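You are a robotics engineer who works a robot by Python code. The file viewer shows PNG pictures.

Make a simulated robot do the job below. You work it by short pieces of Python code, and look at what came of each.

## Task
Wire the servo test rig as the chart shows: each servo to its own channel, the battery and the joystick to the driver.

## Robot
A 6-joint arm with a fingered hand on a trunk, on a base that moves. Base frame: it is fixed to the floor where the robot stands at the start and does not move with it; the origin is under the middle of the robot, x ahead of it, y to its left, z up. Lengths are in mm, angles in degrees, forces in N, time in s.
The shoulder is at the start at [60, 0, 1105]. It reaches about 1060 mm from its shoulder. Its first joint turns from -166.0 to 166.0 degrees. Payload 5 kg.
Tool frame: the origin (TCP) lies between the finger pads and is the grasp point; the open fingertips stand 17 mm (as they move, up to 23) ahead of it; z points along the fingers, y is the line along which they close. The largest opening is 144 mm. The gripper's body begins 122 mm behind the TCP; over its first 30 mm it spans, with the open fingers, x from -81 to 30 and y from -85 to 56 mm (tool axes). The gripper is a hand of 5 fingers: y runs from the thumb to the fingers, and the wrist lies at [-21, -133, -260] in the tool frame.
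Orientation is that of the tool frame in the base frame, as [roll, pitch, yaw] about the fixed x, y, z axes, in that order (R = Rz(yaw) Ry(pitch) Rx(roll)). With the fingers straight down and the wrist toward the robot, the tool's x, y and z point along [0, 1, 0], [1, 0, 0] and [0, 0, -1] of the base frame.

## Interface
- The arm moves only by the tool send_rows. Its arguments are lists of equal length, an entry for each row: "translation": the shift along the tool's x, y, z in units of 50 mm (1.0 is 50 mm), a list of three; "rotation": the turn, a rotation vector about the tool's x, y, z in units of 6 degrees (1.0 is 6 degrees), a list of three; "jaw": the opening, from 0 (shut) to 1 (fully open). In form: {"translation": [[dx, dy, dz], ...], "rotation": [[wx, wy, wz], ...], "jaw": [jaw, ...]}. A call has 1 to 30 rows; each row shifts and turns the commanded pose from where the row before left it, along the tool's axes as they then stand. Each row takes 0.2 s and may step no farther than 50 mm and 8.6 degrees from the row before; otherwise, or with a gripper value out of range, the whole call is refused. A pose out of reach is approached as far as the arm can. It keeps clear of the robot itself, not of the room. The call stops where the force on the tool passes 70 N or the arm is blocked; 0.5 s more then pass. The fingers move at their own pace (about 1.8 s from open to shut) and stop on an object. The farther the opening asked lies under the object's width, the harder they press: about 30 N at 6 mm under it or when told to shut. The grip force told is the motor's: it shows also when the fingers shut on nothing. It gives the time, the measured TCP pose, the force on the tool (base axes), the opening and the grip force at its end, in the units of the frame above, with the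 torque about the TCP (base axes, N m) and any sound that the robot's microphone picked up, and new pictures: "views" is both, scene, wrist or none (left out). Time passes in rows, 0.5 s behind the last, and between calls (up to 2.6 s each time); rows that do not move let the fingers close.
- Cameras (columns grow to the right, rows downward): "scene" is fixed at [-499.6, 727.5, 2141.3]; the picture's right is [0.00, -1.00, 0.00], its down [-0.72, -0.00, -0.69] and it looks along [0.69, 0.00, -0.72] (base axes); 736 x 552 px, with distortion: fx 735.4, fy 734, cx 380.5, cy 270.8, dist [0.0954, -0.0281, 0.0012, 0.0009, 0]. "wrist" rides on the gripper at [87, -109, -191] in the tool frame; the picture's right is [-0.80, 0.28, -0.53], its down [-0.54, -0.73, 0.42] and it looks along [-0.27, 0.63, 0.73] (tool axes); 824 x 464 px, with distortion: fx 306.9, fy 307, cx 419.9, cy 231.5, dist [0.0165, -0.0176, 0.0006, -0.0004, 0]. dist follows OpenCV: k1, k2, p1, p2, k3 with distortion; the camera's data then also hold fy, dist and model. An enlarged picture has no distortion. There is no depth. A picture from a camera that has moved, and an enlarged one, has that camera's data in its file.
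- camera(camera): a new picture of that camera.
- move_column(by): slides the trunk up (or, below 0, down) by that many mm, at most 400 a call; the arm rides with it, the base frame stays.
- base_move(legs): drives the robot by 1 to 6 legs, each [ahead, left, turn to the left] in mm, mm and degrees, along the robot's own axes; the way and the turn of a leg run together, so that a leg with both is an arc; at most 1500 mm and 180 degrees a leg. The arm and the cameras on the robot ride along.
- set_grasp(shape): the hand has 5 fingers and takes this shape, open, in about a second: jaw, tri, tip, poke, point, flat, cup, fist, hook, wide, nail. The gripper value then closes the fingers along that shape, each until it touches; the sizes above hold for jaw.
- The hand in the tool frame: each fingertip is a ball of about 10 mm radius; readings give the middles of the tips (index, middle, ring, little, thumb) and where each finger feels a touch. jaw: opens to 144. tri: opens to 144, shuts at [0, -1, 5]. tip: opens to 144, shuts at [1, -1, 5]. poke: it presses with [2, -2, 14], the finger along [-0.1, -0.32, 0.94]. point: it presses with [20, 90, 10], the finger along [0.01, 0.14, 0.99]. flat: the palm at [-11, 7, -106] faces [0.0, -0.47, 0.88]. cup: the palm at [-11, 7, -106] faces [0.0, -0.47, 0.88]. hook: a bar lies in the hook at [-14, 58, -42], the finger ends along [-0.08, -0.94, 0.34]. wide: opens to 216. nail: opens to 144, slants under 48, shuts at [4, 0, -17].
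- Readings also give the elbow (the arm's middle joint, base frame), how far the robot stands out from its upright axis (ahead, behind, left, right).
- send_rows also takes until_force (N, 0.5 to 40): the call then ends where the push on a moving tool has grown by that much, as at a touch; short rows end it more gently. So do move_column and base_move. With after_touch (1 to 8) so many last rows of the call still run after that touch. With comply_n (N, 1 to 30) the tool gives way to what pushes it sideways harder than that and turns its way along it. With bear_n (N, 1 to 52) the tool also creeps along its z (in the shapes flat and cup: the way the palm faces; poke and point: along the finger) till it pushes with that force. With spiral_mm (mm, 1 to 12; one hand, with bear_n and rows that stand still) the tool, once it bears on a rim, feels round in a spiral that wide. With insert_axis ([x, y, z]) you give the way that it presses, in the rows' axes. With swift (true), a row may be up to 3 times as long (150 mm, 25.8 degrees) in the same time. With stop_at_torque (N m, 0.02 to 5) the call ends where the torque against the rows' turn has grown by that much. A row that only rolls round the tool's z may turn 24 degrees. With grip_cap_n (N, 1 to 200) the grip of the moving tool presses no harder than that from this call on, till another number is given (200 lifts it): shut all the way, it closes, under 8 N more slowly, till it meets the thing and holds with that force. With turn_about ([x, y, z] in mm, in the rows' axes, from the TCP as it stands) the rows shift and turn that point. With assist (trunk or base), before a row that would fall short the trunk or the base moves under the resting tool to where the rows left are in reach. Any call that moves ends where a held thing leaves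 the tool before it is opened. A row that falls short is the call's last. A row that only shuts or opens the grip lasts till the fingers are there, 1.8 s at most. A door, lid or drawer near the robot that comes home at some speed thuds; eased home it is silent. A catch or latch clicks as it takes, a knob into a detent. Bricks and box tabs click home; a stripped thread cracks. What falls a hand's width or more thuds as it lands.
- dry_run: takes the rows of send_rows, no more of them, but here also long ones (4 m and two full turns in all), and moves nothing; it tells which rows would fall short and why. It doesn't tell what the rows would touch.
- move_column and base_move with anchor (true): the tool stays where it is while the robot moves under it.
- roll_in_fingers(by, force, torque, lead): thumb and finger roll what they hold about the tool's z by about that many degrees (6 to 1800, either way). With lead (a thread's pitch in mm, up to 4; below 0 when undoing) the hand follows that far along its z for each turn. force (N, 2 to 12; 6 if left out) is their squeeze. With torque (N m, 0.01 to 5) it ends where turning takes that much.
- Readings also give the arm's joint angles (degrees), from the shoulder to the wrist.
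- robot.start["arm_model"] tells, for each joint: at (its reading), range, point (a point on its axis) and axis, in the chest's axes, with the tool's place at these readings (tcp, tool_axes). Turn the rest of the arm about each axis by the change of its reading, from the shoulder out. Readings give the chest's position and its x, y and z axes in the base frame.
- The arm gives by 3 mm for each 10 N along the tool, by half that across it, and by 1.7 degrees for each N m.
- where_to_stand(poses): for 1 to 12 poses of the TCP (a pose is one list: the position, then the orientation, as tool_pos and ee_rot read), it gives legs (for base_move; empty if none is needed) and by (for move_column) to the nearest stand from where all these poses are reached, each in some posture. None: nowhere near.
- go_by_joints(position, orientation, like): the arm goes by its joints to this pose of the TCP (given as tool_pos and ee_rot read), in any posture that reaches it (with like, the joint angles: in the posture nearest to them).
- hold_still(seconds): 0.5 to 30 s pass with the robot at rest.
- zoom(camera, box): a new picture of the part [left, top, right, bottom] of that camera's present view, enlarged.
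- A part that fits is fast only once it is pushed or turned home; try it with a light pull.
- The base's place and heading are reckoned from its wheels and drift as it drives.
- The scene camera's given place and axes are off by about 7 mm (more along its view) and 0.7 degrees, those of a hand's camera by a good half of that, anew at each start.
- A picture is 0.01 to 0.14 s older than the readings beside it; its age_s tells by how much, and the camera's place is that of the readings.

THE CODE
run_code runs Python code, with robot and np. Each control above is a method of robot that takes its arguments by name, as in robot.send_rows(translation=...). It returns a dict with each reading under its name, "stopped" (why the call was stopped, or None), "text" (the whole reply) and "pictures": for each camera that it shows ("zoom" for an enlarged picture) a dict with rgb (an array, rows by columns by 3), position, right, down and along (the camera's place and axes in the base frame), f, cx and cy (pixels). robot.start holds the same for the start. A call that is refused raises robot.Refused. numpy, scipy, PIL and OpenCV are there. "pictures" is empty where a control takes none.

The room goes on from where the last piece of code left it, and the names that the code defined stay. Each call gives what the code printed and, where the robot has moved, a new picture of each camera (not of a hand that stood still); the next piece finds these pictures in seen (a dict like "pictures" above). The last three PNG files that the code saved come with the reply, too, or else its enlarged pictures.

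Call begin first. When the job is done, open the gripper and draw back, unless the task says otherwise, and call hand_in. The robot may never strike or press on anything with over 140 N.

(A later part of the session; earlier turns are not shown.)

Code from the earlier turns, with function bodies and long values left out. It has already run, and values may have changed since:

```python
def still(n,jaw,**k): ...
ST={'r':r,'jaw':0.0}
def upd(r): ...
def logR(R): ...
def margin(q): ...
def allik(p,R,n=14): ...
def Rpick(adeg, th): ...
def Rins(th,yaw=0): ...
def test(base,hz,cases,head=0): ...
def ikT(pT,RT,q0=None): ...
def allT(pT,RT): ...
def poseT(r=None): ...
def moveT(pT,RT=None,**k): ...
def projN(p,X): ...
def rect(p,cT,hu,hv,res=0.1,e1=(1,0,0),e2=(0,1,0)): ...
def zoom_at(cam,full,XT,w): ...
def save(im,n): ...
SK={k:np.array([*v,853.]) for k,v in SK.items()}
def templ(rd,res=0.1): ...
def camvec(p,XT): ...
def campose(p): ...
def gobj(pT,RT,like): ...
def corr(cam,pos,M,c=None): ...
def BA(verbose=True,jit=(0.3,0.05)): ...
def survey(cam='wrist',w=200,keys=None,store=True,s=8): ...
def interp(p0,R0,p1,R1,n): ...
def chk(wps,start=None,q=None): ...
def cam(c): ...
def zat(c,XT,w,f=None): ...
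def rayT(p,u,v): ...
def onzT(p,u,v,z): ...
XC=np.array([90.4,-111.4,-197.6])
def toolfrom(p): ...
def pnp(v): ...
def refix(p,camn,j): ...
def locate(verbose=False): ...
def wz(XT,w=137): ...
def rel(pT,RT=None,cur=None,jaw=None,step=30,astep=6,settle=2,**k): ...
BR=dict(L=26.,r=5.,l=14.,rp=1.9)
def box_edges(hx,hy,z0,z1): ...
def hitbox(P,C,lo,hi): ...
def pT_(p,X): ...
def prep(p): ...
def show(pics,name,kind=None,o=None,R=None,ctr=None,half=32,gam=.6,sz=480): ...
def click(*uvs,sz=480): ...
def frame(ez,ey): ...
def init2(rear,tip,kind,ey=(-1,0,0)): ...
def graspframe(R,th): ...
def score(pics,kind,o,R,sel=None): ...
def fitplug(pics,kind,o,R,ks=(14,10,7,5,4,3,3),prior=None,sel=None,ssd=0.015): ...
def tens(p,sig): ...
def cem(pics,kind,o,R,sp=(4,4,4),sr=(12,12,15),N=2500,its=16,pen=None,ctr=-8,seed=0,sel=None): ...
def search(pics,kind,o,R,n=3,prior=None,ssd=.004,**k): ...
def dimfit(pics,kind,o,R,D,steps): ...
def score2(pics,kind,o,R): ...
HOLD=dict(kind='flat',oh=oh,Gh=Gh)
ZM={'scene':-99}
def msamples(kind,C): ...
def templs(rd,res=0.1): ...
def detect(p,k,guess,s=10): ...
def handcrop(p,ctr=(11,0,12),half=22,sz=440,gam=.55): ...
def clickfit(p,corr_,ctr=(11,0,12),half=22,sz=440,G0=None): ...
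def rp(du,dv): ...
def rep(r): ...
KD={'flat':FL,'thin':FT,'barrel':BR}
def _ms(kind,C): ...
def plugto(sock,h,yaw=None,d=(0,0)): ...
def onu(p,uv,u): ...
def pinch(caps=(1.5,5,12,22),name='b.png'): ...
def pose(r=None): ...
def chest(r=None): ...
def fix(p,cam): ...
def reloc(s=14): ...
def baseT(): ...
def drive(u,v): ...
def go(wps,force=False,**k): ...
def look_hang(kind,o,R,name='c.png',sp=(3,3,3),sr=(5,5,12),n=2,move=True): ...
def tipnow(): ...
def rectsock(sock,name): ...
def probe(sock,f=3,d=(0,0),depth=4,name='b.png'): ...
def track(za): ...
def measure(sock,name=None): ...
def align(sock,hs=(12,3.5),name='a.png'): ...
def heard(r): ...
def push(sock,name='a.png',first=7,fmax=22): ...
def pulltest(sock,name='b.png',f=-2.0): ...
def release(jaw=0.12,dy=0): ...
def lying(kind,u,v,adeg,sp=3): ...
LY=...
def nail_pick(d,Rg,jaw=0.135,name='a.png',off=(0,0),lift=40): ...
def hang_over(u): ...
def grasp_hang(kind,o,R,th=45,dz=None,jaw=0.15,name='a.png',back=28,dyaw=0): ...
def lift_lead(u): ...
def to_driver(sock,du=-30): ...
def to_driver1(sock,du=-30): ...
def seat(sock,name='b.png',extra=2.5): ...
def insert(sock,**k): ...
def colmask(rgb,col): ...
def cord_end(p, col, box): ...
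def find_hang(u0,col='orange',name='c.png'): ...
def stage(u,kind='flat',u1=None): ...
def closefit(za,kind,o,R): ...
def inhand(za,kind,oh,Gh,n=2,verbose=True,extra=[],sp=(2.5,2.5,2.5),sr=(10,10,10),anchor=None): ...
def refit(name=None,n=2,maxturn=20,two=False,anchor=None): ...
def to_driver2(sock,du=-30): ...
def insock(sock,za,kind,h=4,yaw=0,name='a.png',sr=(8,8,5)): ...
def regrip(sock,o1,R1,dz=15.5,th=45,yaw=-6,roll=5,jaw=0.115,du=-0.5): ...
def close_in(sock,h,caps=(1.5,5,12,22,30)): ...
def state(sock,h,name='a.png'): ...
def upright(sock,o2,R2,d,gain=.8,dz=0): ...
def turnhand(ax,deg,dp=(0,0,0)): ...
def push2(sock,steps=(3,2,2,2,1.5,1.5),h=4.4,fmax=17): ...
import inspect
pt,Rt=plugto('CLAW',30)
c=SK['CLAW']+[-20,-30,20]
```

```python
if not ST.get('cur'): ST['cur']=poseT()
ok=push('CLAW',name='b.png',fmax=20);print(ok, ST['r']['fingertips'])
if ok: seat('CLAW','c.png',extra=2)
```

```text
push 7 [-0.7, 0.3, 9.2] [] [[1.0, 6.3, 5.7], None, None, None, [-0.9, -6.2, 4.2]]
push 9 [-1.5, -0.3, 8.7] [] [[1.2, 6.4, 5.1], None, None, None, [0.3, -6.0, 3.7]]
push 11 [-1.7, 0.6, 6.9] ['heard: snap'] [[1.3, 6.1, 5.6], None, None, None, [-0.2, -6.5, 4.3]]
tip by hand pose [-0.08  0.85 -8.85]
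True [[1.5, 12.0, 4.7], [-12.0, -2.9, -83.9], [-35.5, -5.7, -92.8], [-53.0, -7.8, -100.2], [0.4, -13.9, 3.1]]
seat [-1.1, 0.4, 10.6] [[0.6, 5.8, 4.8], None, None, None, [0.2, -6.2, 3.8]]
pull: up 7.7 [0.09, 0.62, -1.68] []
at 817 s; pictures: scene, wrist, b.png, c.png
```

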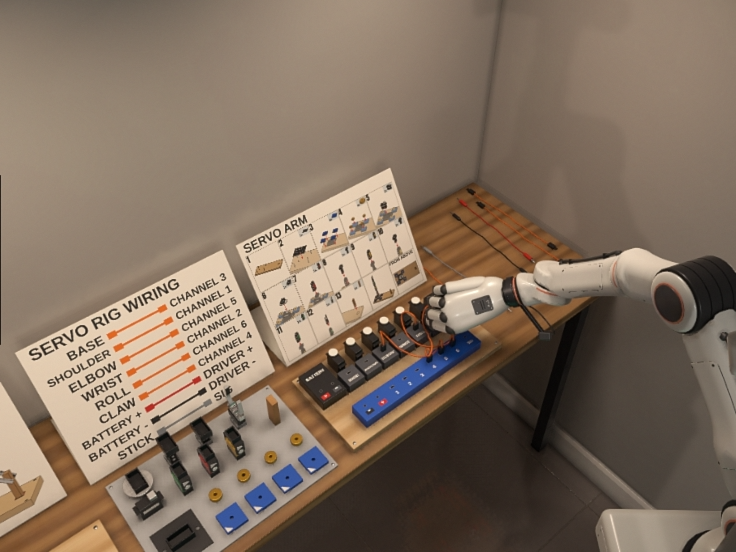

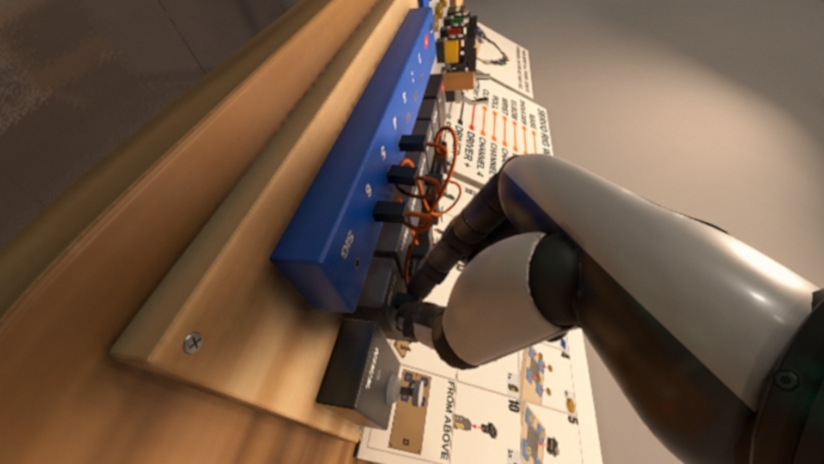

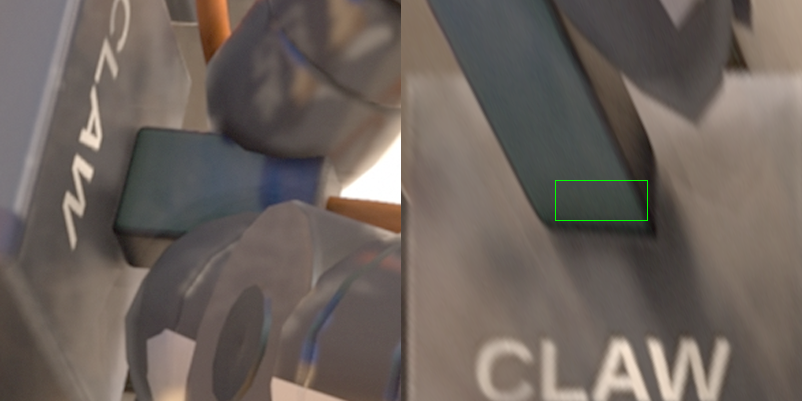

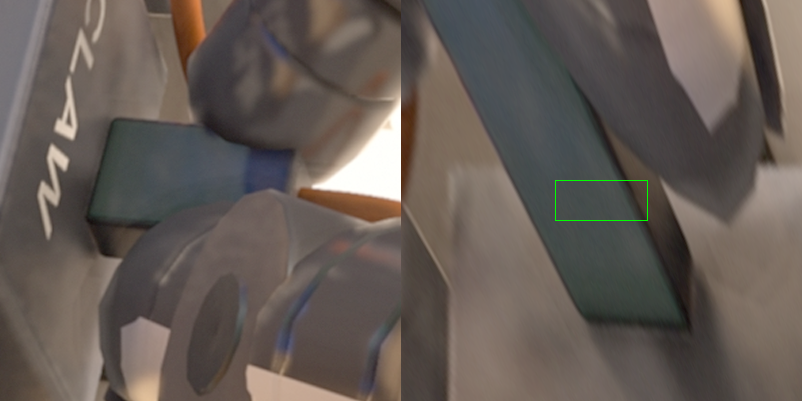

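```python
release(jaw=0.115,dy=1.5)
go([([-70,740,1000],Rins(35))],step=12,astep=4,settle=0,until_force=3)
go([([-20,660,1020],Rins(20))],step=20,astep=4)
c=np.array([-150,810,880.])
show([zat('scene',c,160)],'a.png',ctr=c,half=140,sz=700)
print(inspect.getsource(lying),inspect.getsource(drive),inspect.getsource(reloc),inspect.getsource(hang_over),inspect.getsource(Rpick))
print(LY)
```

```text
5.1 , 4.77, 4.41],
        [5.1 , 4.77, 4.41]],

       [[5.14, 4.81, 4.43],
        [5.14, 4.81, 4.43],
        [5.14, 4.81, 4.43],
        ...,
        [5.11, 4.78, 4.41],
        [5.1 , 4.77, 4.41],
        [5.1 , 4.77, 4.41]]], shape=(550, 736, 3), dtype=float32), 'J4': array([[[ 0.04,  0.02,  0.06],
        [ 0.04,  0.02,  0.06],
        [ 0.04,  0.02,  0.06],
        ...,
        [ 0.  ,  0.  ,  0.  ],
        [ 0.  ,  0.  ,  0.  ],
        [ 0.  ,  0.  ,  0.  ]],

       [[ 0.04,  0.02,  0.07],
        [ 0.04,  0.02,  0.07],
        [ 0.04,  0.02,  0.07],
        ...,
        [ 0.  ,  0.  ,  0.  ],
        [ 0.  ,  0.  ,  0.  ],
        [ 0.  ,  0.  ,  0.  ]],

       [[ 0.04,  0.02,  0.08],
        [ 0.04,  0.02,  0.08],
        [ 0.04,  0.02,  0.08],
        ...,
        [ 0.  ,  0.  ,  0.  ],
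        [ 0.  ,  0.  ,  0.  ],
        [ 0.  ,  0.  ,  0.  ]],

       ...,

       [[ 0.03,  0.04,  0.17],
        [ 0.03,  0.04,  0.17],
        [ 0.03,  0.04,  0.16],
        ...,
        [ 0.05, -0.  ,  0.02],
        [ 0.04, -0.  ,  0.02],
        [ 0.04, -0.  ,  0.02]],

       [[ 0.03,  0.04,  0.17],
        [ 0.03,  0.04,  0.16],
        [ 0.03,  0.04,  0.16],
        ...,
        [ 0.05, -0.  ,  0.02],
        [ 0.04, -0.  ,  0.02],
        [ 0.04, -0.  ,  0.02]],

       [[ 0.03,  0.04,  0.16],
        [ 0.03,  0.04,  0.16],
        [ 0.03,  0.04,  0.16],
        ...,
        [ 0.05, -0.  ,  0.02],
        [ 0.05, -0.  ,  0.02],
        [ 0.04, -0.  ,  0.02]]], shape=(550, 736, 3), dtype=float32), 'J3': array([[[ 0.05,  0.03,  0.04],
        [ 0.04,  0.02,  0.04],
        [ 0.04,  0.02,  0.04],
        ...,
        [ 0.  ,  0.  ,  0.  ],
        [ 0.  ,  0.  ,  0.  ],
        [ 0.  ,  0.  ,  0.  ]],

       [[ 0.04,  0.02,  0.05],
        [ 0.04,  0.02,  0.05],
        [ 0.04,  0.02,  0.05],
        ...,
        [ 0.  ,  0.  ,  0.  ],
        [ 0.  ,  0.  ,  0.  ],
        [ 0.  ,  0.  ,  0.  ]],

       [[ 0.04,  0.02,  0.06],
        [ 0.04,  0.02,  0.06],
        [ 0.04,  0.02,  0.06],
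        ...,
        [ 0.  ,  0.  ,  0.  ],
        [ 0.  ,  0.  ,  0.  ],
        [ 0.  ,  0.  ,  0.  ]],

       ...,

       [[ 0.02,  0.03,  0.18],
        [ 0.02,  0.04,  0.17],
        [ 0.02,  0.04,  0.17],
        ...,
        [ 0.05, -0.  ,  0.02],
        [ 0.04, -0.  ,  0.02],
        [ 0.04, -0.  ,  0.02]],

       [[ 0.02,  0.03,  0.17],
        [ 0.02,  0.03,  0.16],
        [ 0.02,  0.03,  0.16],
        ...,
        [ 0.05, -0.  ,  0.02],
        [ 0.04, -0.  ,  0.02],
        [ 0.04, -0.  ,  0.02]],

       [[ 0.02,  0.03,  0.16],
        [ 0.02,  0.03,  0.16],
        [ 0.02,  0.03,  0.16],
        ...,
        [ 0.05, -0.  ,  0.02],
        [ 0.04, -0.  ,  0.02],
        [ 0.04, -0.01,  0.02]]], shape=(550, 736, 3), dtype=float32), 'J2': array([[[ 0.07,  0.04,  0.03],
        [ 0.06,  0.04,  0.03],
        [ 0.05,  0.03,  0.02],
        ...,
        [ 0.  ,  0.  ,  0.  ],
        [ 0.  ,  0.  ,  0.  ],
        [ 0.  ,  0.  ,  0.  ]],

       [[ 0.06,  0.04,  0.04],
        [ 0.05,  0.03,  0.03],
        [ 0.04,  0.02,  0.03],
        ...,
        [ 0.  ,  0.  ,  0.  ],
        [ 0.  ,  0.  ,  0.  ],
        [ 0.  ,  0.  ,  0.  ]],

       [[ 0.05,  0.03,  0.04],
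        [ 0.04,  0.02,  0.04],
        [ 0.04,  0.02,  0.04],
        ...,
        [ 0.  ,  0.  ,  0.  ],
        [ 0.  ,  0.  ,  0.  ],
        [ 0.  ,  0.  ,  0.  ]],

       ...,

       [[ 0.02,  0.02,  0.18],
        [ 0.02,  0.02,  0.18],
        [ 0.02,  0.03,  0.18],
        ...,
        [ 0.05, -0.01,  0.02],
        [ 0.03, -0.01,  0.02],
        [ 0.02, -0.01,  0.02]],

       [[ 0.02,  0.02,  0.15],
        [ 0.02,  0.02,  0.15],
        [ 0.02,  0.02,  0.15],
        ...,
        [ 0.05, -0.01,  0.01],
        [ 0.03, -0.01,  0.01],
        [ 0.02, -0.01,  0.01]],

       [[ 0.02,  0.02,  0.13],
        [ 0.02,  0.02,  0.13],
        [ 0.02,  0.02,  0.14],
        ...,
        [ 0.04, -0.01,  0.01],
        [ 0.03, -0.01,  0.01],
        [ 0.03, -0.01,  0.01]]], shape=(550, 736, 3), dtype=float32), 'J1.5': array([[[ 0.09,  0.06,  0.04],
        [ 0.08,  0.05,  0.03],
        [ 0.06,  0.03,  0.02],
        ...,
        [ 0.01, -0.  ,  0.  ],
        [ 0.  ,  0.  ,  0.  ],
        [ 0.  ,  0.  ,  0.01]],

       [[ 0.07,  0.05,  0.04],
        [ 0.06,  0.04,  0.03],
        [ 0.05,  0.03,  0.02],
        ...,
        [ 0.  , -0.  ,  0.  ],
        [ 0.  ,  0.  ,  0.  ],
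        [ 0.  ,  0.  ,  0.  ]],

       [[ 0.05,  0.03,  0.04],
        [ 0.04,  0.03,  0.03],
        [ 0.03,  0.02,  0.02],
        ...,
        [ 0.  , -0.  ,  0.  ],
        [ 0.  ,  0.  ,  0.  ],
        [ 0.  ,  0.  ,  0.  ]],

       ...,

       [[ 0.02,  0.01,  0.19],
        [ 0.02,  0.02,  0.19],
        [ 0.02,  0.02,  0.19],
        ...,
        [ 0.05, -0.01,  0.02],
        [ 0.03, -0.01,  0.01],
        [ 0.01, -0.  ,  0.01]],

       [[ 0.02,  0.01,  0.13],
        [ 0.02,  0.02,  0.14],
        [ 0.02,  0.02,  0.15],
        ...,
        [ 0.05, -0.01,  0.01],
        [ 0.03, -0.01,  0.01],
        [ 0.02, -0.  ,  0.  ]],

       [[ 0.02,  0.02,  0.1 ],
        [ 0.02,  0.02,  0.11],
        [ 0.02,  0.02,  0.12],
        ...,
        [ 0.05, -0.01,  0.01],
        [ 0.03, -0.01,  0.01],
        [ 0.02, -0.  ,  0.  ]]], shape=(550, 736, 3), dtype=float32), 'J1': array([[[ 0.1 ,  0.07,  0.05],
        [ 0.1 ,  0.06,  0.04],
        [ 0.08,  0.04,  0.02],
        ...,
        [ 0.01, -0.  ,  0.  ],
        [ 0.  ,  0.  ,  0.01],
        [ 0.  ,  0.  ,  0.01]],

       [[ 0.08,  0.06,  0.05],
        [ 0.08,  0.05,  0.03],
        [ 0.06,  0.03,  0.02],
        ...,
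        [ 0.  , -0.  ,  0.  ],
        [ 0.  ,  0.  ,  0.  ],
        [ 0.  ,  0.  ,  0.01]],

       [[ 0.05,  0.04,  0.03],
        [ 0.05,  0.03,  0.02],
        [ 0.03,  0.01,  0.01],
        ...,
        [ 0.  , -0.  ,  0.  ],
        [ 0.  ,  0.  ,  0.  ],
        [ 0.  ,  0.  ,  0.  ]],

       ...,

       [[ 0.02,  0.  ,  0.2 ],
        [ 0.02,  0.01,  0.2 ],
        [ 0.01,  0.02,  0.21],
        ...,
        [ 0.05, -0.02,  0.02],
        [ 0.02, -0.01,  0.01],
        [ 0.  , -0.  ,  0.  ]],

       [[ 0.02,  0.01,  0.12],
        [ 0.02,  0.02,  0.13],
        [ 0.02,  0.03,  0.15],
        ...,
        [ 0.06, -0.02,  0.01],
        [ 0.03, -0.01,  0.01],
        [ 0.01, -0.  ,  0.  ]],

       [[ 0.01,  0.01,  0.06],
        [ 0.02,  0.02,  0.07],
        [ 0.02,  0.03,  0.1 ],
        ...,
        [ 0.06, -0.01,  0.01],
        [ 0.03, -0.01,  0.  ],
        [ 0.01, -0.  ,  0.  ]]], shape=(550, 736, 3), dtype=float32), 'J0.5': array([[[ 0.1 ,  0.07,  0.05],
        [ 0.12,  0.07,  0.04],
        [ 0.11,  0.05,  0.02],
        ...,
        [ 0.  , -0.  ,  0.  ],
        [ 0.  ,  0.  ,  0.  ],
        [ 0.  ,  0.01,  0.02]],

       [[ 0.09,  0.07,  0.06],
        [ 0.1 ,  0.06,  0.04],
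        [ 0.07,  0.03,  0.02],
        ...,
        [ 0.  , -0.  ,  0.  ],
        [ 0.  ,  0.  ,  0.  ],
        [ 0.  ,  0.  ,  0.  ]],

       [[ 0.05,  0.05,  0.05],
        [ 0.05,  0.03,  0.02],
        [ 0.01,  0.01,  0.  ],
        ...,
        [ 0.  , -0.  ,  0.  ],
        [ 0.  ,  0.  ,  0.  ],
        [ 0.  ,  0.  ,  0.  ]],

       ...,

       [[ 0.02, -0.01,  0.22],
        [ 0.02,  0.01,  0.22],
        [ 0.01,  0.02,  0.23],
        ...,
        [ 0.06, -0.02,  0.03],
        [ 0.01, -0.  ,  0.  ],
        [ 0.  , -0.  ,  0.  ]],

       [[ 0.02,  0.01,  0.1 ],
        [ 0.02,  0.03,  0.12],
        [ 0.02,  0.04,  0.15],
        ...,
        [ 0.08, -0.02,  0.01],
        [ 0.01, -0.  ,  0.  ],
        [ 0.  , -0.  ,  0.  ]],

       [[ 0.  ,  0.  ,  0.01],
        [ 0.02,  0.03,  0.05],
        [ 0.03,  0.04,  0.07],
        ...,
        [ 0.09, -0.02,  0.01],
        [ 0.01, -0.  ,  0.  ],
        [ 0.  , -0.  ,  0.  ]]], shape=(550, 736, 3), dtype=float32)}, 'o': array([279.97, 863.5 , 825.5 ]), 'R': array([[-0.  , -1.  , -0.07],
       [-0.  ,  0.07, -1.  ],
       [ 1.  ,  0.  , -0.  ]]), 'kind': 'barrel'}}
at 829 s; pictures: scene, wrist, a.png
```

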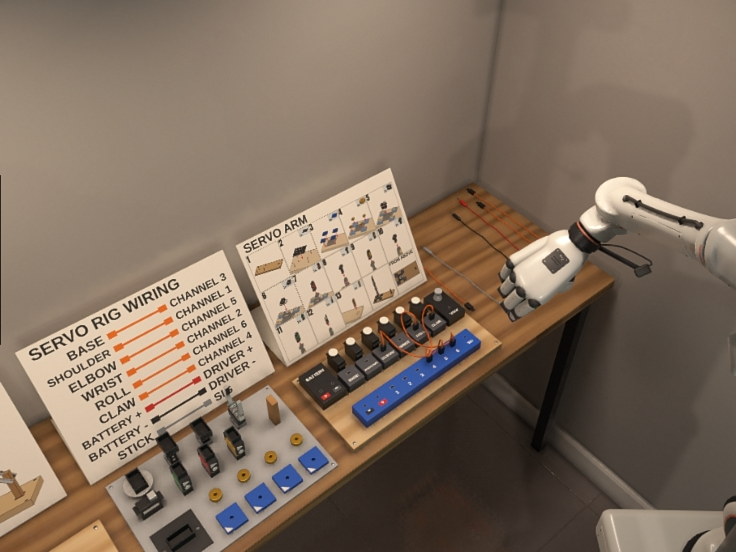

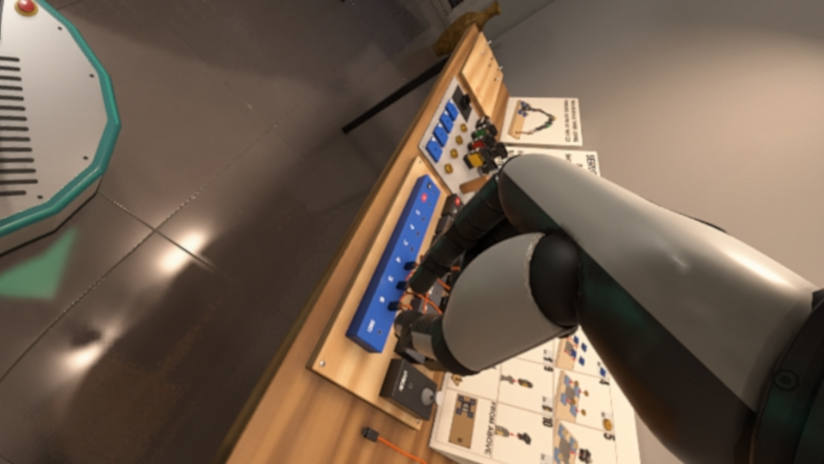

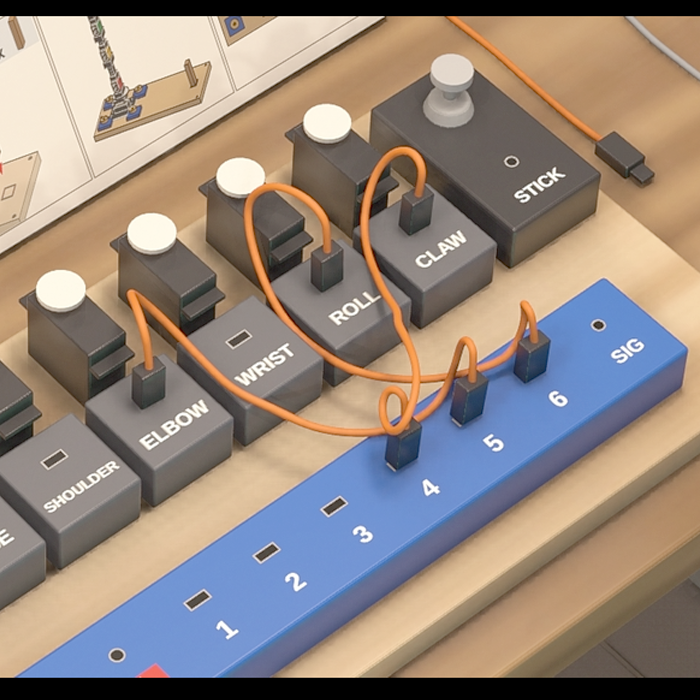

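```python
go([([-90,640,1020],Rins(20))],step=20,astep=4)
LY['greyN']=d=lying('barrel',107.3,795.2,-88)
show([d['z']],'a.png','barrel',d['o'],d['R'],half=35,sz=600)
LY['o3N']=d=lying('flat',45.2,848.9,-90)
show([d['z']],'b.png','flat',d['o'],d['R'],half=35,sz=500)
print(BR,KD.keys(),{k:v for k,v in KD['barrel'].items() if np.isscalar(v)})
```

```text
barrel centre [ 99.96 793.33 825.5 ] dir -108.9 score 0.60 scale 0.998
flat centre [ 45.24 848.89 824.52] dir -89.9 score 0.97 scale 1.002
{'L': 22.5, 'r': 5.0, 'l': 16.0, 'rp': 2.0} dict_keys(['flat', 'thin', 'barrel']) {'L': 22.5, 'r': 5.0, 'l': 16.0, 'rp': 2.0}
at 831 s; pictures: scene, wrist, a.png, b.png
```

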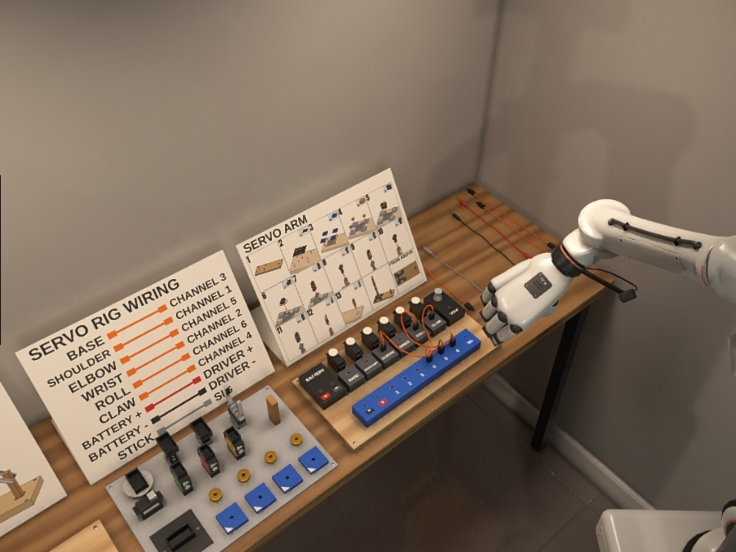

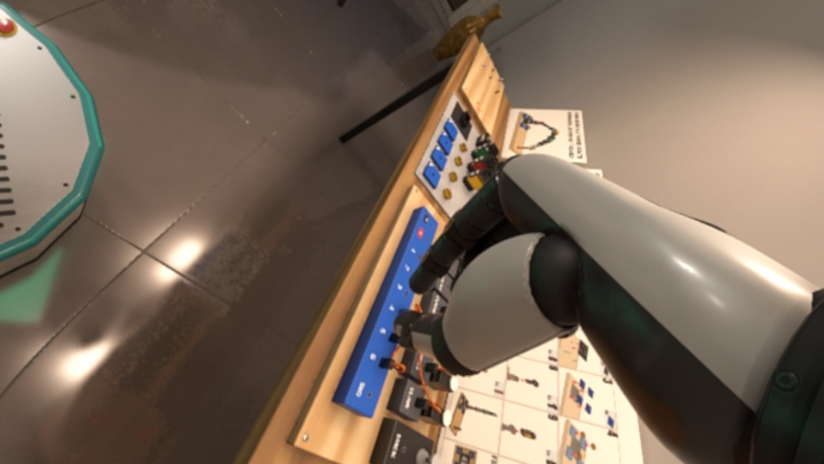

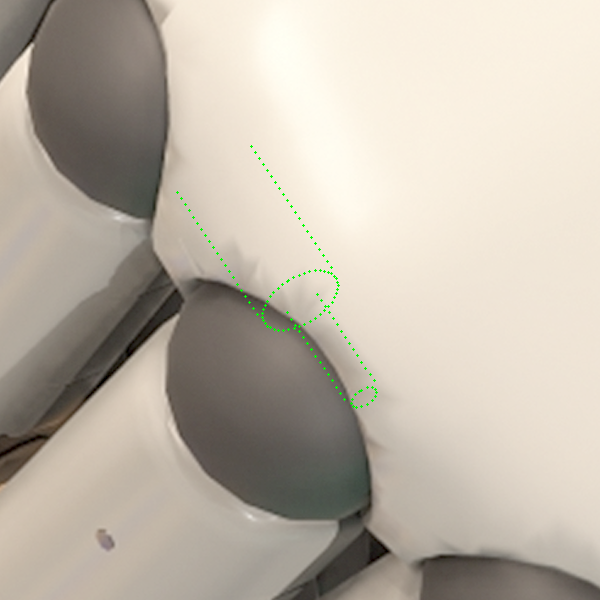

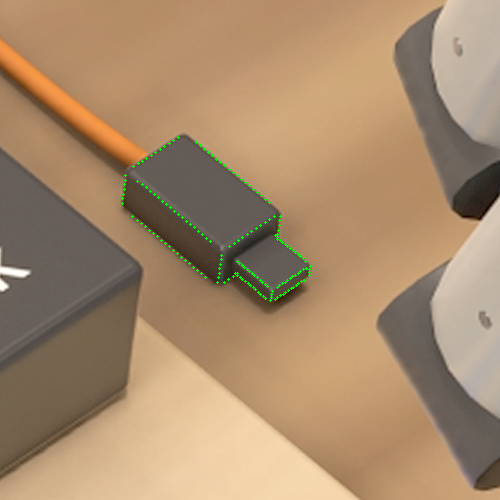

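```python
go([([-150,600,1000],Rins(25)),([-170,590,850],Rins(35))],step=25,astep=4)
for k,kind,u,v,a in [('greyN','barrel',107.3,795.2,-88),('blackN','barrel',232.5,844.2,-91),('redN','barrel',280.8,874.7,-94),('o5N','flat',333.4,806.5,-89),('o6N','flat',359.1,864.9,-88)]:
    LY[k]=lying(kind,u,v,a)
d=LY['greyN'];show([d['z']],'a.png','barrel',d['o'],d['R'],half=35,sz=600)
c=np.array([220,930,820.])
show([zat('scene',c,220)],'b.png',ctr=c,half=280,sz=800)
```

```text
barrel centre [109.65 795.35 825.52] dir -88.6 score 0.95 scale 1.003
barrel centre [232.55 844.17 825.49] dir -91.0 score 0.94 scale 1.005
barrel centre [280.75 874.72 825.51] dir -93.9 score 0.95 scale 0.995
flat centre [333.39 806.53 824.53] dir -88.9 score 0.97 scale 1.001
flat centre [359.15 864.89 824.53] dir -88.1 score 0.97 scale 1.001
at 834 s; pictures: scene, wrist, a.png, b.png
```

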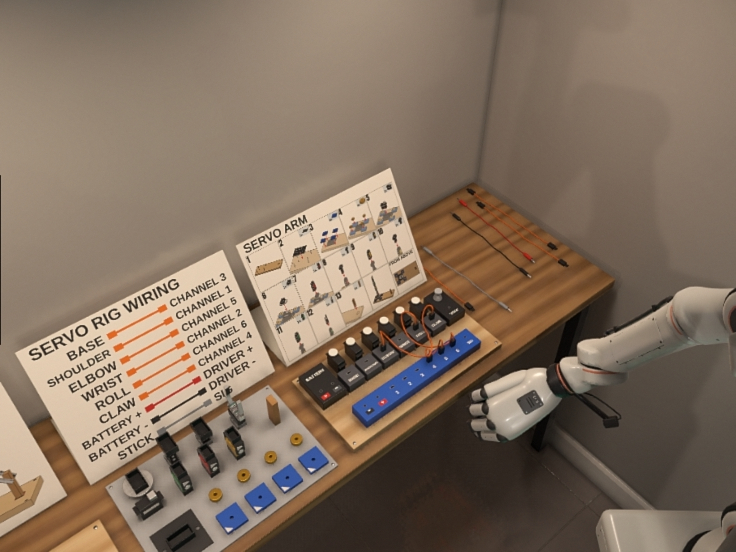

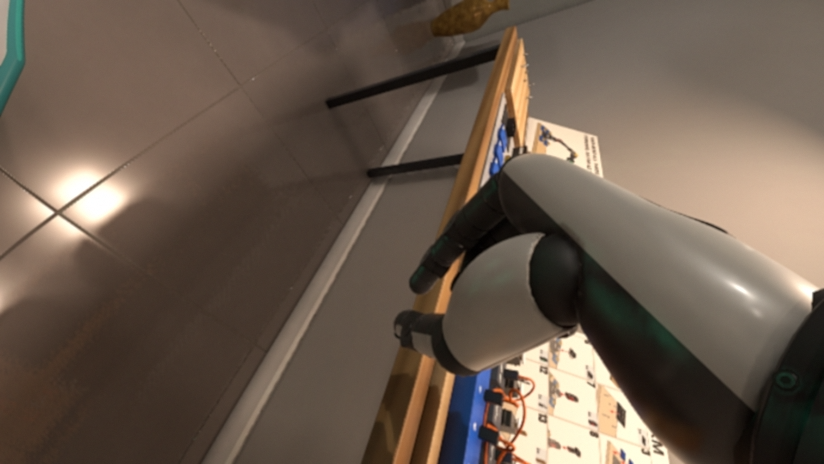

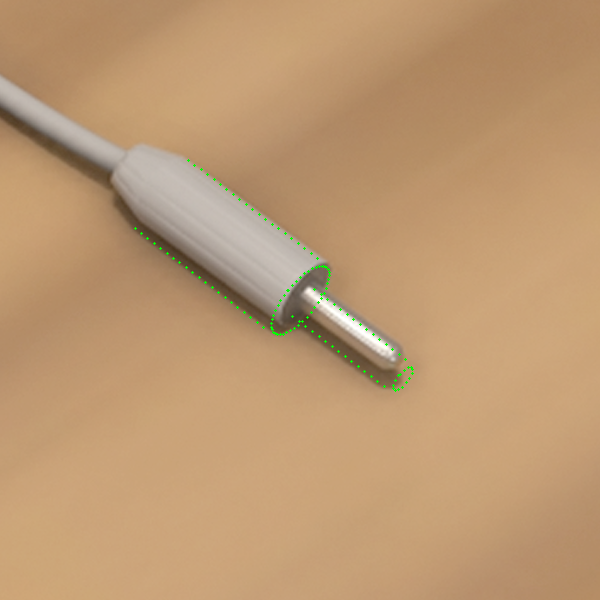

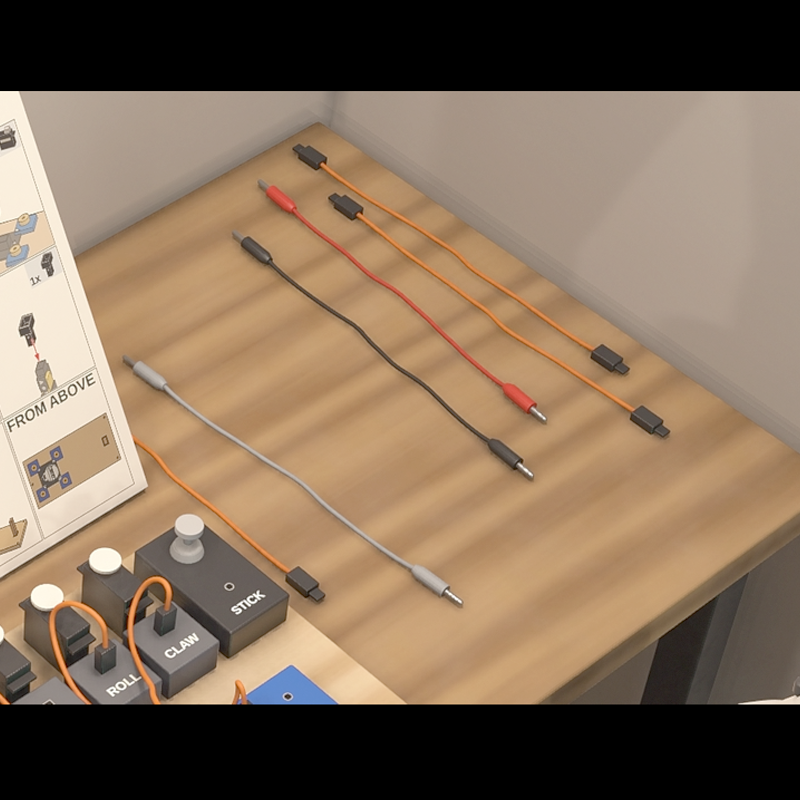

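```python
go([([-150,600,1000],Rins(25)),([-20,660,1020],Rins(20))],step=25,astep=4,settle=0)
upd(robot.set_grasp(shape='nail'));upd(still(2,0.135));ST['jaw']=0.135
drive(0,170);reloc()
d=LY['greyN'];d['c'][0]=110.2
nail_pick(d,Rpick(d['a'],90),jaw=0.13)
```

```text
base [  2.85 175.26] None
14 offset [ 3.59 -0.43] sd [3.79 6.99]
reloc [-2.8   0.55  0.13] inliers 11 of 14
locate 9 [109.06 797.39 869.9 ] reading [109.37 798.23 869.6 ]
locate 10 [111.4  798.25 825.7 ] reading [111.79 798.83 826.5 ]
STOP stopped in row 10: the force on the tool changed by as much as was asked; the commanded pose now lies on the row's line, as far along as the tool got
{'contact_force': [0.4, -0.4, 0.8], 'touch': [[8.9, 13.5, -6.1], None, None, None, None], 'width': 19.1, 'gripper_force': 0.1} [] stopped in row 10: the force on the tool changed by as much as was asked; the commanded pose now lies on the row's line, as far along as the tool got
locate 10 [109.13 798.42 814.56] reading [108.75 799.37 815.3 ]
{'contact_force': [0.5, 0.0, 4.3], 'touch': [[5.8, 2.6, -10.6], None, None, None, [4.2, -3.6, -12.3]], 'width': 2.0, 'gripper_force': 4.9} [] None
{'contact_force': [0.8, -0.7, 0.0], 'touch': [[3.0, 2.7, -10.3], None, None, None, [1.5, -4.1, -11.9]], 'width': 1.5, 'gripper_force': 4.8} [] None
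at 855 s; pictures: scene, wrist, a.png
```

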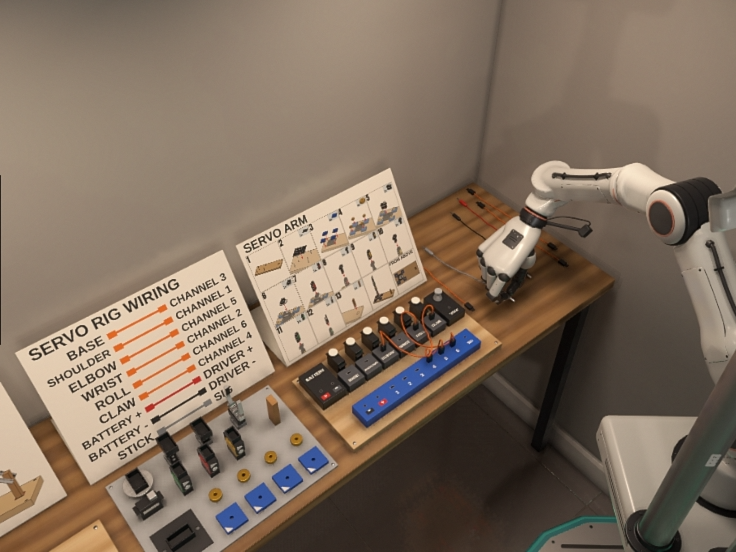

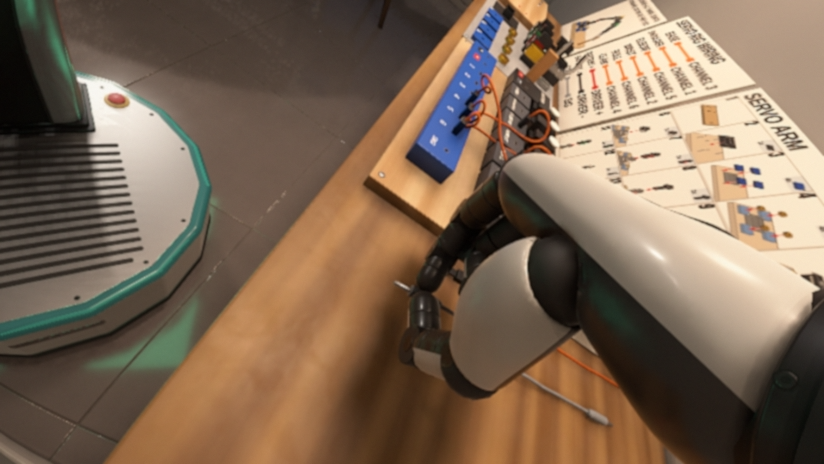

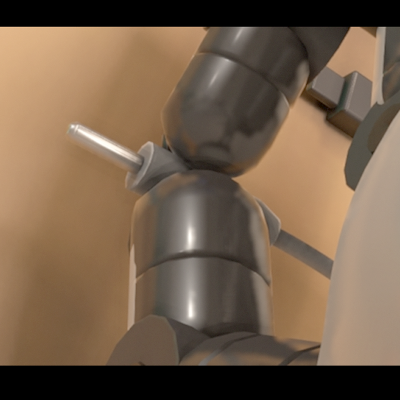

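```python
o,R,s=stage(112,'barrel',125)
```

```text
{'contact_force': [-0.4, -0.4, 0.1], 'touch': [[2.4, 1.7, -9.8], None, None, None, [3.1, -5.0, -11.2]], 'width': 1.2, 'gripper_force': 7.6} [] None
{'contact_force': [0.9, 0.7, 0.0], 'touch': [[2.8, 2.5, -11.4], None, None, None, [1.9, -5.7, -10.8]], 'width': 1.2, 'gripper_force': 7.5} [] None
hang [122.15 656.96 768.87] score 0.74 each [0.51, 0.97] axis [ 0.04 -0.24 -0.97] yaw 16.2
at 875 s; pictures: scene, wrist, c.png
```

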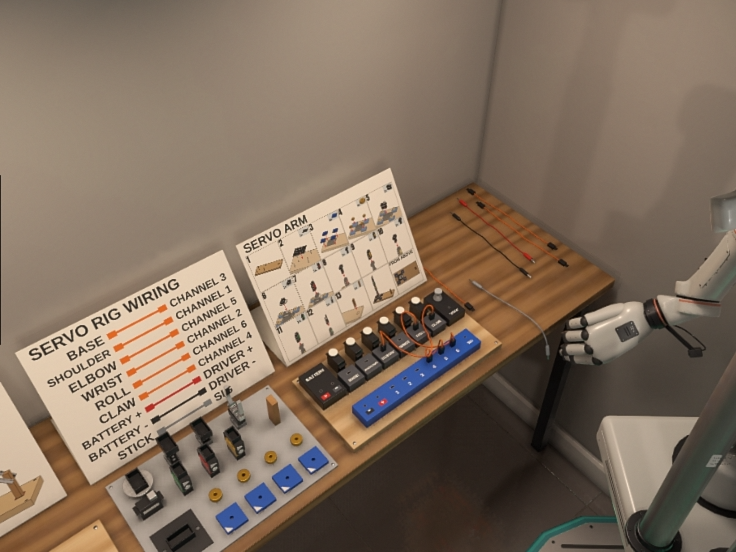

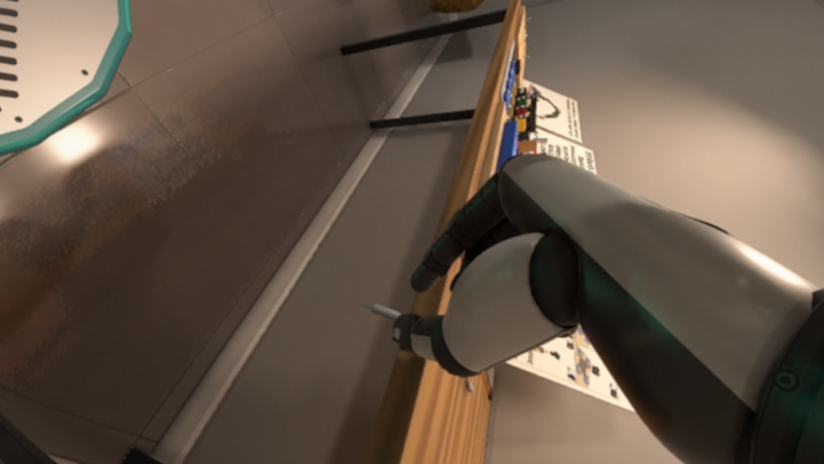

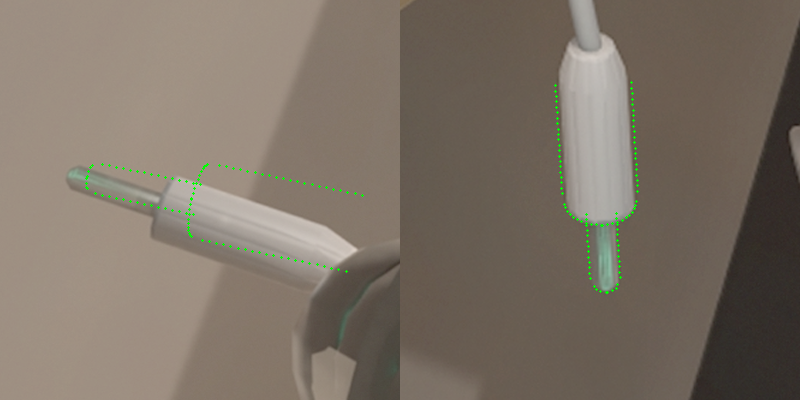

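```python
c=o+[0,0,-4];za=wz(c,137);zb=zat('scene',c,50)
GZ=(za,zb)
show([za],'a.png',ctr=c,half=30,sz=800);show([zb],'b.png',ctr=c,half=30,sz=800)
```

```text
at 875 s; pictures: a.png, b.png
```

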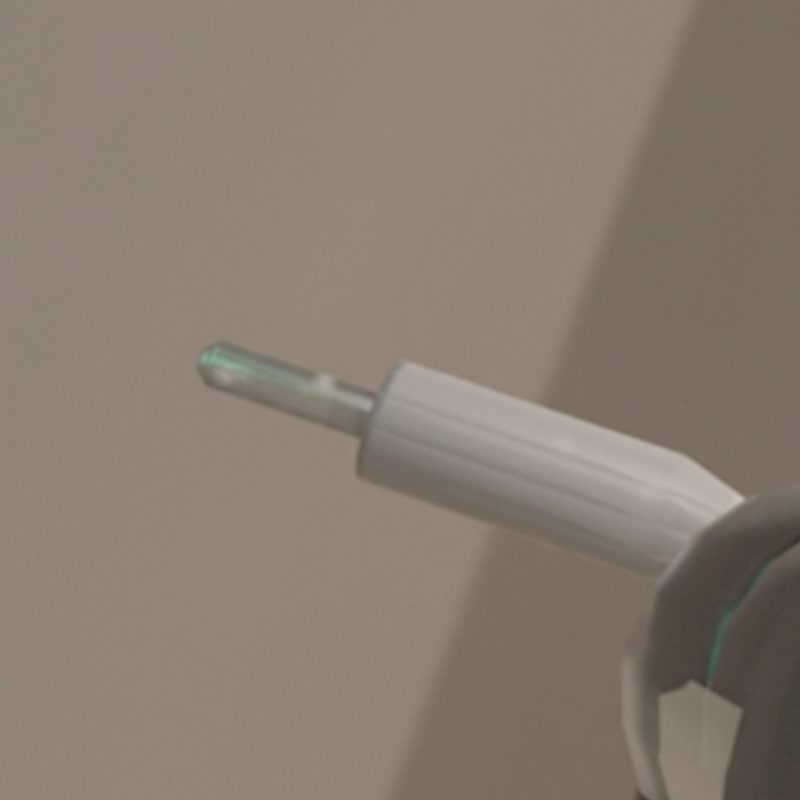

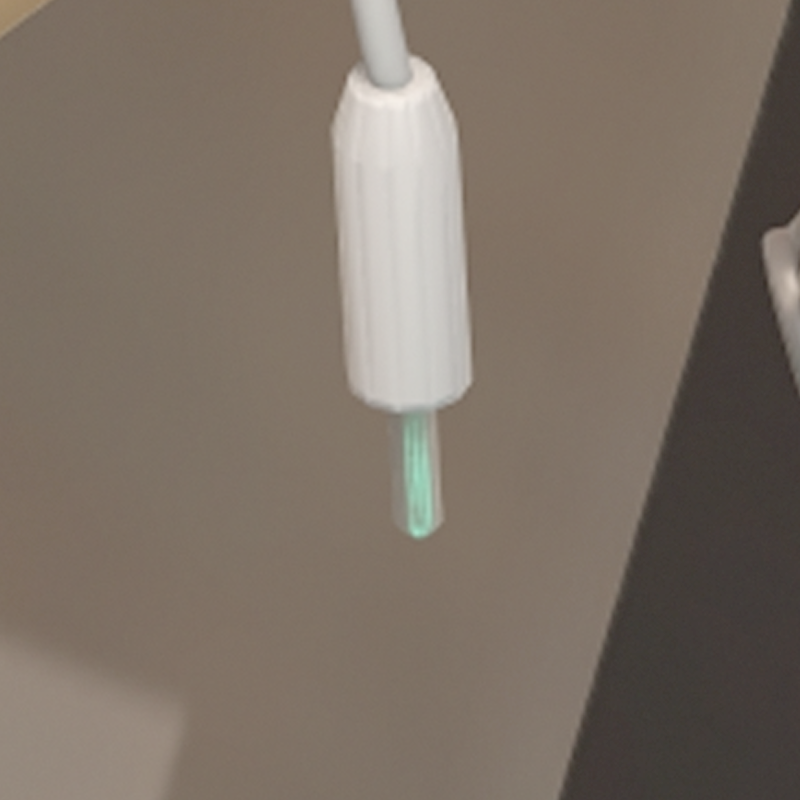

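```python
_ms_old=_ms
BR.update(L=21.5,r=4.5,l=14.0,rp=1.75,Lt=27.,rt=2.9);KD['barrel']=BR
def _ms(kind,C):
    if kind!='barrel': return _ms_old(kind,C)
    f=BR;P=[];D=[]
    h=np.array([C[0],C[1],0]);h/=np.linalg.norm(h);s=np.array([-h[1],h[0],0]);ez=np.array([0,0,1.])
    for r0,z0,r1,z1,st in((f['r'],-f['L']+.5,f['r'],-.6,.8),(f['rp'],.4,f['rp'],f['l']-1.4,.7),(f['rt']+.1,-f['Lt']+.4,f['r']-.1,-f['L']-.4,.8),(f['rp']-.1,f['l']-1.1,.85,f['l']-.1,.4)):
        for sg in(-1,1):
            a=sg*r0*s+z0*ez;b=sg*r1*s+z1*ez;L=np.linalg.norm(b-a)
            for t in np.linspace(0,1,max(2,int(L/st)+1)): P.append(a+t*(b-a));D.append((b-a)/L)
    for r,z,st in((f['r']-.15,-.05,.5),(.75,f['l']-.03,.4)):
        for a in np.arange(0,6.28,st/r):
            n=np.cos(a)*h+np.sin(a)*s
            if abs(np.cos(a))>.35 and (np.cos(a)>0 if C[2]<z+.02*np.linalg.norm(C) else (np.cos(a)<0 or z<1)): P.append(r*n+z*ez);D.append(np.cross(ez,n))
    P=np.array(P);D=np.array(D)
    # hidden by the body or by the pin
    dv=C[None]-P;m=np.zeros(len(P),bool)
    for t in np.linspace(.002,14/np.linalg.norm(C),28):
        Q=P+t*dv;rr=np.hypot(Q[:,0],Q[:,1])
        m|=((rr<f['r']-.35)&(Q[:,2]<-.2)&(Q[:,2]>-f['L']))|((rr<f['rp']-.25)&(Q[:,2]>0)&(Q[:,2]<f['l']-1.3))
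    if ZM.get('held'): m|=((P[:,1]<0)&(P[:,2]<-7))|(P[:,2]<-13)
    return P[~m],D[~m]
za,zb=GZ
show([za,zb],'a.png',ctr=c,half=30,sz=800)
sh,e1=click((380,420),(800+410,380),sz=800);tp,e2=click((198,360),(800+418,535),sz=800)
print(sh,e1,tp,e2,np.linalg.norm(tp-sh))
ax=(tp-sh)/np.linalg.norm(tp-sh);R0=frame(ax,[-1,0,0]);ZM['held']=False
for l in (13.5,14,14.5,15):
    for r_ in (4.4,4.5,4.6):
        BR.update(l=l,r=r_);o1,R1=fitplug([za,zb],'barrel',sh,R0,ks=(5,3,2,2),ssd=.0005);print(l,r_,o1,R1[:,2],[round(score([z],'barrel',o1,R1),3) for z in (za,zb)])
BR.update(l=14,r=4.5);o1,R1=fitplug([za,zb],'barrel',sh,R0,ks=(5,3,2,2),ssd=.02);print(ST['S'])
o1,R1=fitplug([za,zb],'barrel',sh,R0,ks=(5,3,2,2),ssd=.0005)
show([za,zb],'a.png','barrel',o1,R1,ctr=o1+[0,0,6],half=26,sz=600)
```

```text
[124.08 657.51 764.18] [0.57, 0.57] [123.53 653.17 750.64] [0.59, 0.59] 14.232182440931128
13.5 4.4 [123.8  657.39 764.6 ] [-0.04 -0.31 -0.95] [0.913, 0.957]
13.5 4.5 [123.8  657.38 764.6 ] [-0.04 -0.31 -0.95] [0.913, 0.948]
13.5 4.6 [123.8  657.37 764.57] [-0.04 -0.31 -0.95] [0.915, 0.926]
14 4.4 [123.79 657.34 764.46] [-0.04 -0.31 -0.95] [0.918, 0.932]
14 4.5 [123.79 657.31 764.36] [-0.04 -0.31 -0.95] [0.932, 0.892]
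14 4.6 [123.78 657.28 764.31] [-0.04 -0.31 -0.95] [0.935, 0.861]
14.5 4.4 [123.79 657.34 764.44] [-0.04 -0.31 -0.95] [0.926, 0.88]
14.5 4.5 [123.79 657.33 764.4 ] [-0.04 -0.31 -0.95] [0.933, 0.855]
14.5 4.6 [123.78 657.3  764.36] [-0.04 -0.31 -0.95] [0.937, 0.821]
15 4.4 [123.82 657.69 765.56] [-0.04 -0.31 -0.95] [0.799, 0.976]
15 4.5 [123.83 657.64 765.36] [-0.04 -0.32 -0.95] [0.815, 0.961]
15 4.6 [123.83 657.56 765.11] [-0.04 -0.31 -0.95] [0.868, 0.941]
1.0206825732478475
at 875 s; pictures: a.png
```

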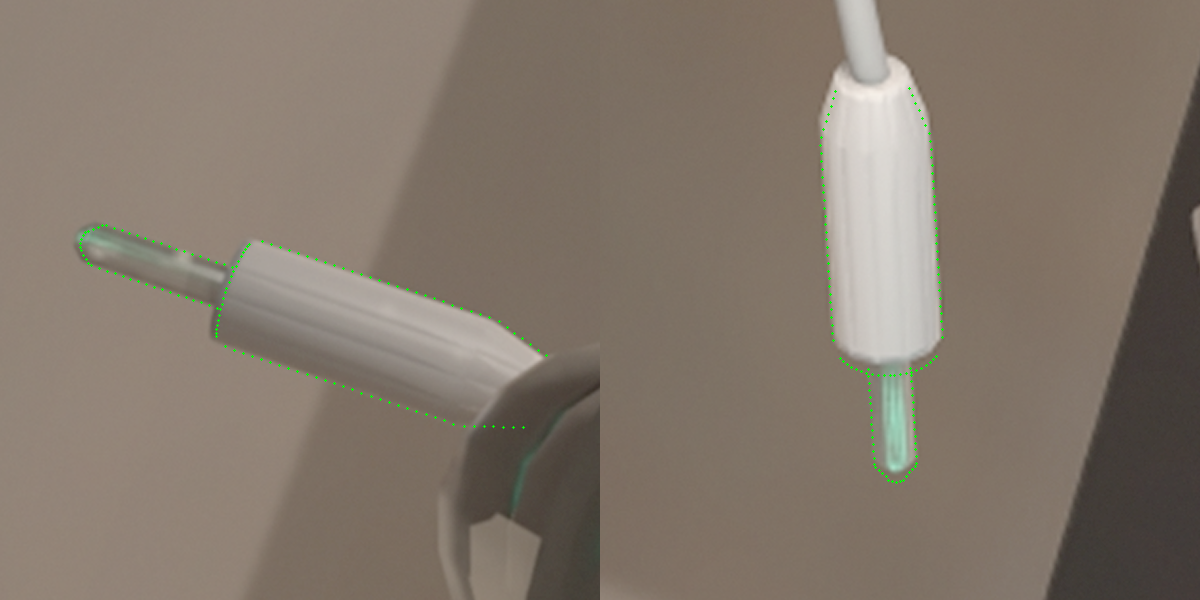

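```python
o,R=o1,frame(R1[:,2],[-1,0,0]);print(R)
grasp_hang('barrel',o,R,th=45,dz=16.5)
```

```text
[[ 0.   -1.   -0.04]
 [-0.95  0.01 -0.31]
 [ 0.31  0.04 -0.95]]
pinch point in plug frame [  2.2   -0.3  -18.01] score 0.90 scale 0.999
at 879 s; pictures: scene, wrist, a.png
```

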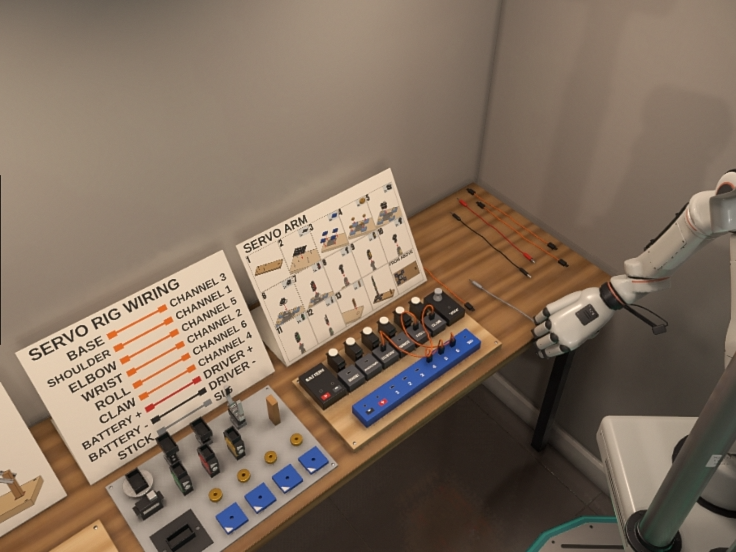

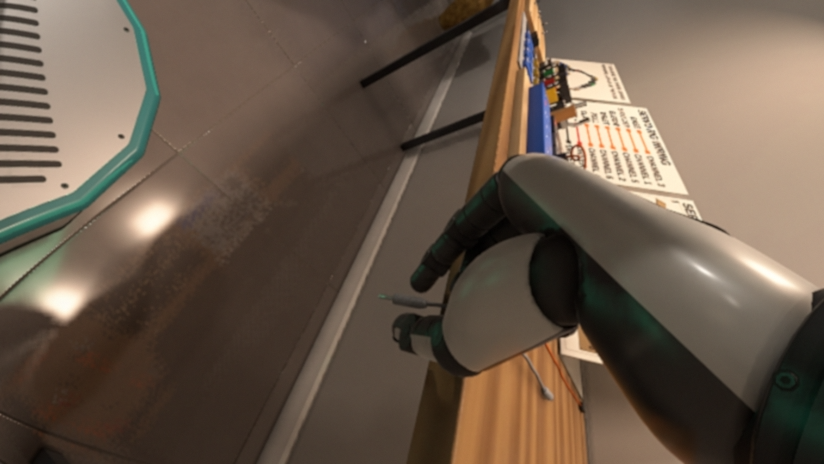

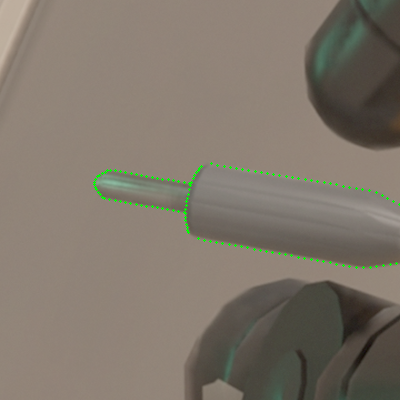

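```python
ST['jaw']=0
G=HOLD['Gh']
def touchinfo(r):
    tc=r.get('touch');ft=np.array(r['fingertips'])
    if tc and tc[0] and tc[4]:
        G=HOLD['Gh'];a=G.T@(np.array(tc[0])-ft[0]);b=G.T@(np.array(tc[4])-ft[4])
        print('w',r['width'],'F',r['gripper_force'],'idx',ft[0],'th',ft[4],'contact-tip (plug axes)',a,b)
    else: print('w',r['width'],r['gripper_force'],tc)
r=upd(still(3,0,grip_cap_n=1.5));touchinfo(r)
for i in range(3): touchinfo(upd(still(1,0)))
p,R=poseT();za=wz(p+R@HOLD['oh'],137)
oh,Gh,o3,R3=inhand(za,'barrel',HOLD['oh'],HOLD['Gh'],sp=(1.5,1.5,1.5),sr=(7,7,.5))
ZM['held']=True;show([za],'b.png','barrel',o3,R3,half=25,sz=400);ZM['held']=False
```

```text
w 6.1 F 1.9 idx [ 0.4 12.8  5.4] th [ -0.3 -13.8   4.8] contact-tip (plug axes) [ 1.27 -7.3   0.42] [ 1.77 10.2  -0.21]
w 6.1 F 1.7 idx [ 0.4 12.8  5.4] th [ -0.3 -13.8   4.8] contact-tip (plug axes) [ 1.2  -7.7   0.49] [ 2.12  9.7  -0.42]
w 6.1 F 1.3 idx [ 0.4 12.8  5.4] th [ -0.3 -13.8   4.8] contact-tip (plug axes) [ 1.06 -7.6   0.64] [ 2.05  9.7  -0.64]
w 6.1 F 1.5 idx [ 0.4 12.8  5.4] th [ -0.3 -13.8   4.8] contact-tip (plug axes) [ 1.41 -6.5   0.99] [ 2.19  9.8  -0.35]
score 0.93 scale 0.997 shoulder [13.79  0.69 14.9 ] axis [ 0.75 -0.04  0.66] theta 48.3 ey [0.03 1.   0.03] pinch in plug [ -0.4   -0.81 -16.39]
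at 881 s; pictures: scene, wrist, b.png
```

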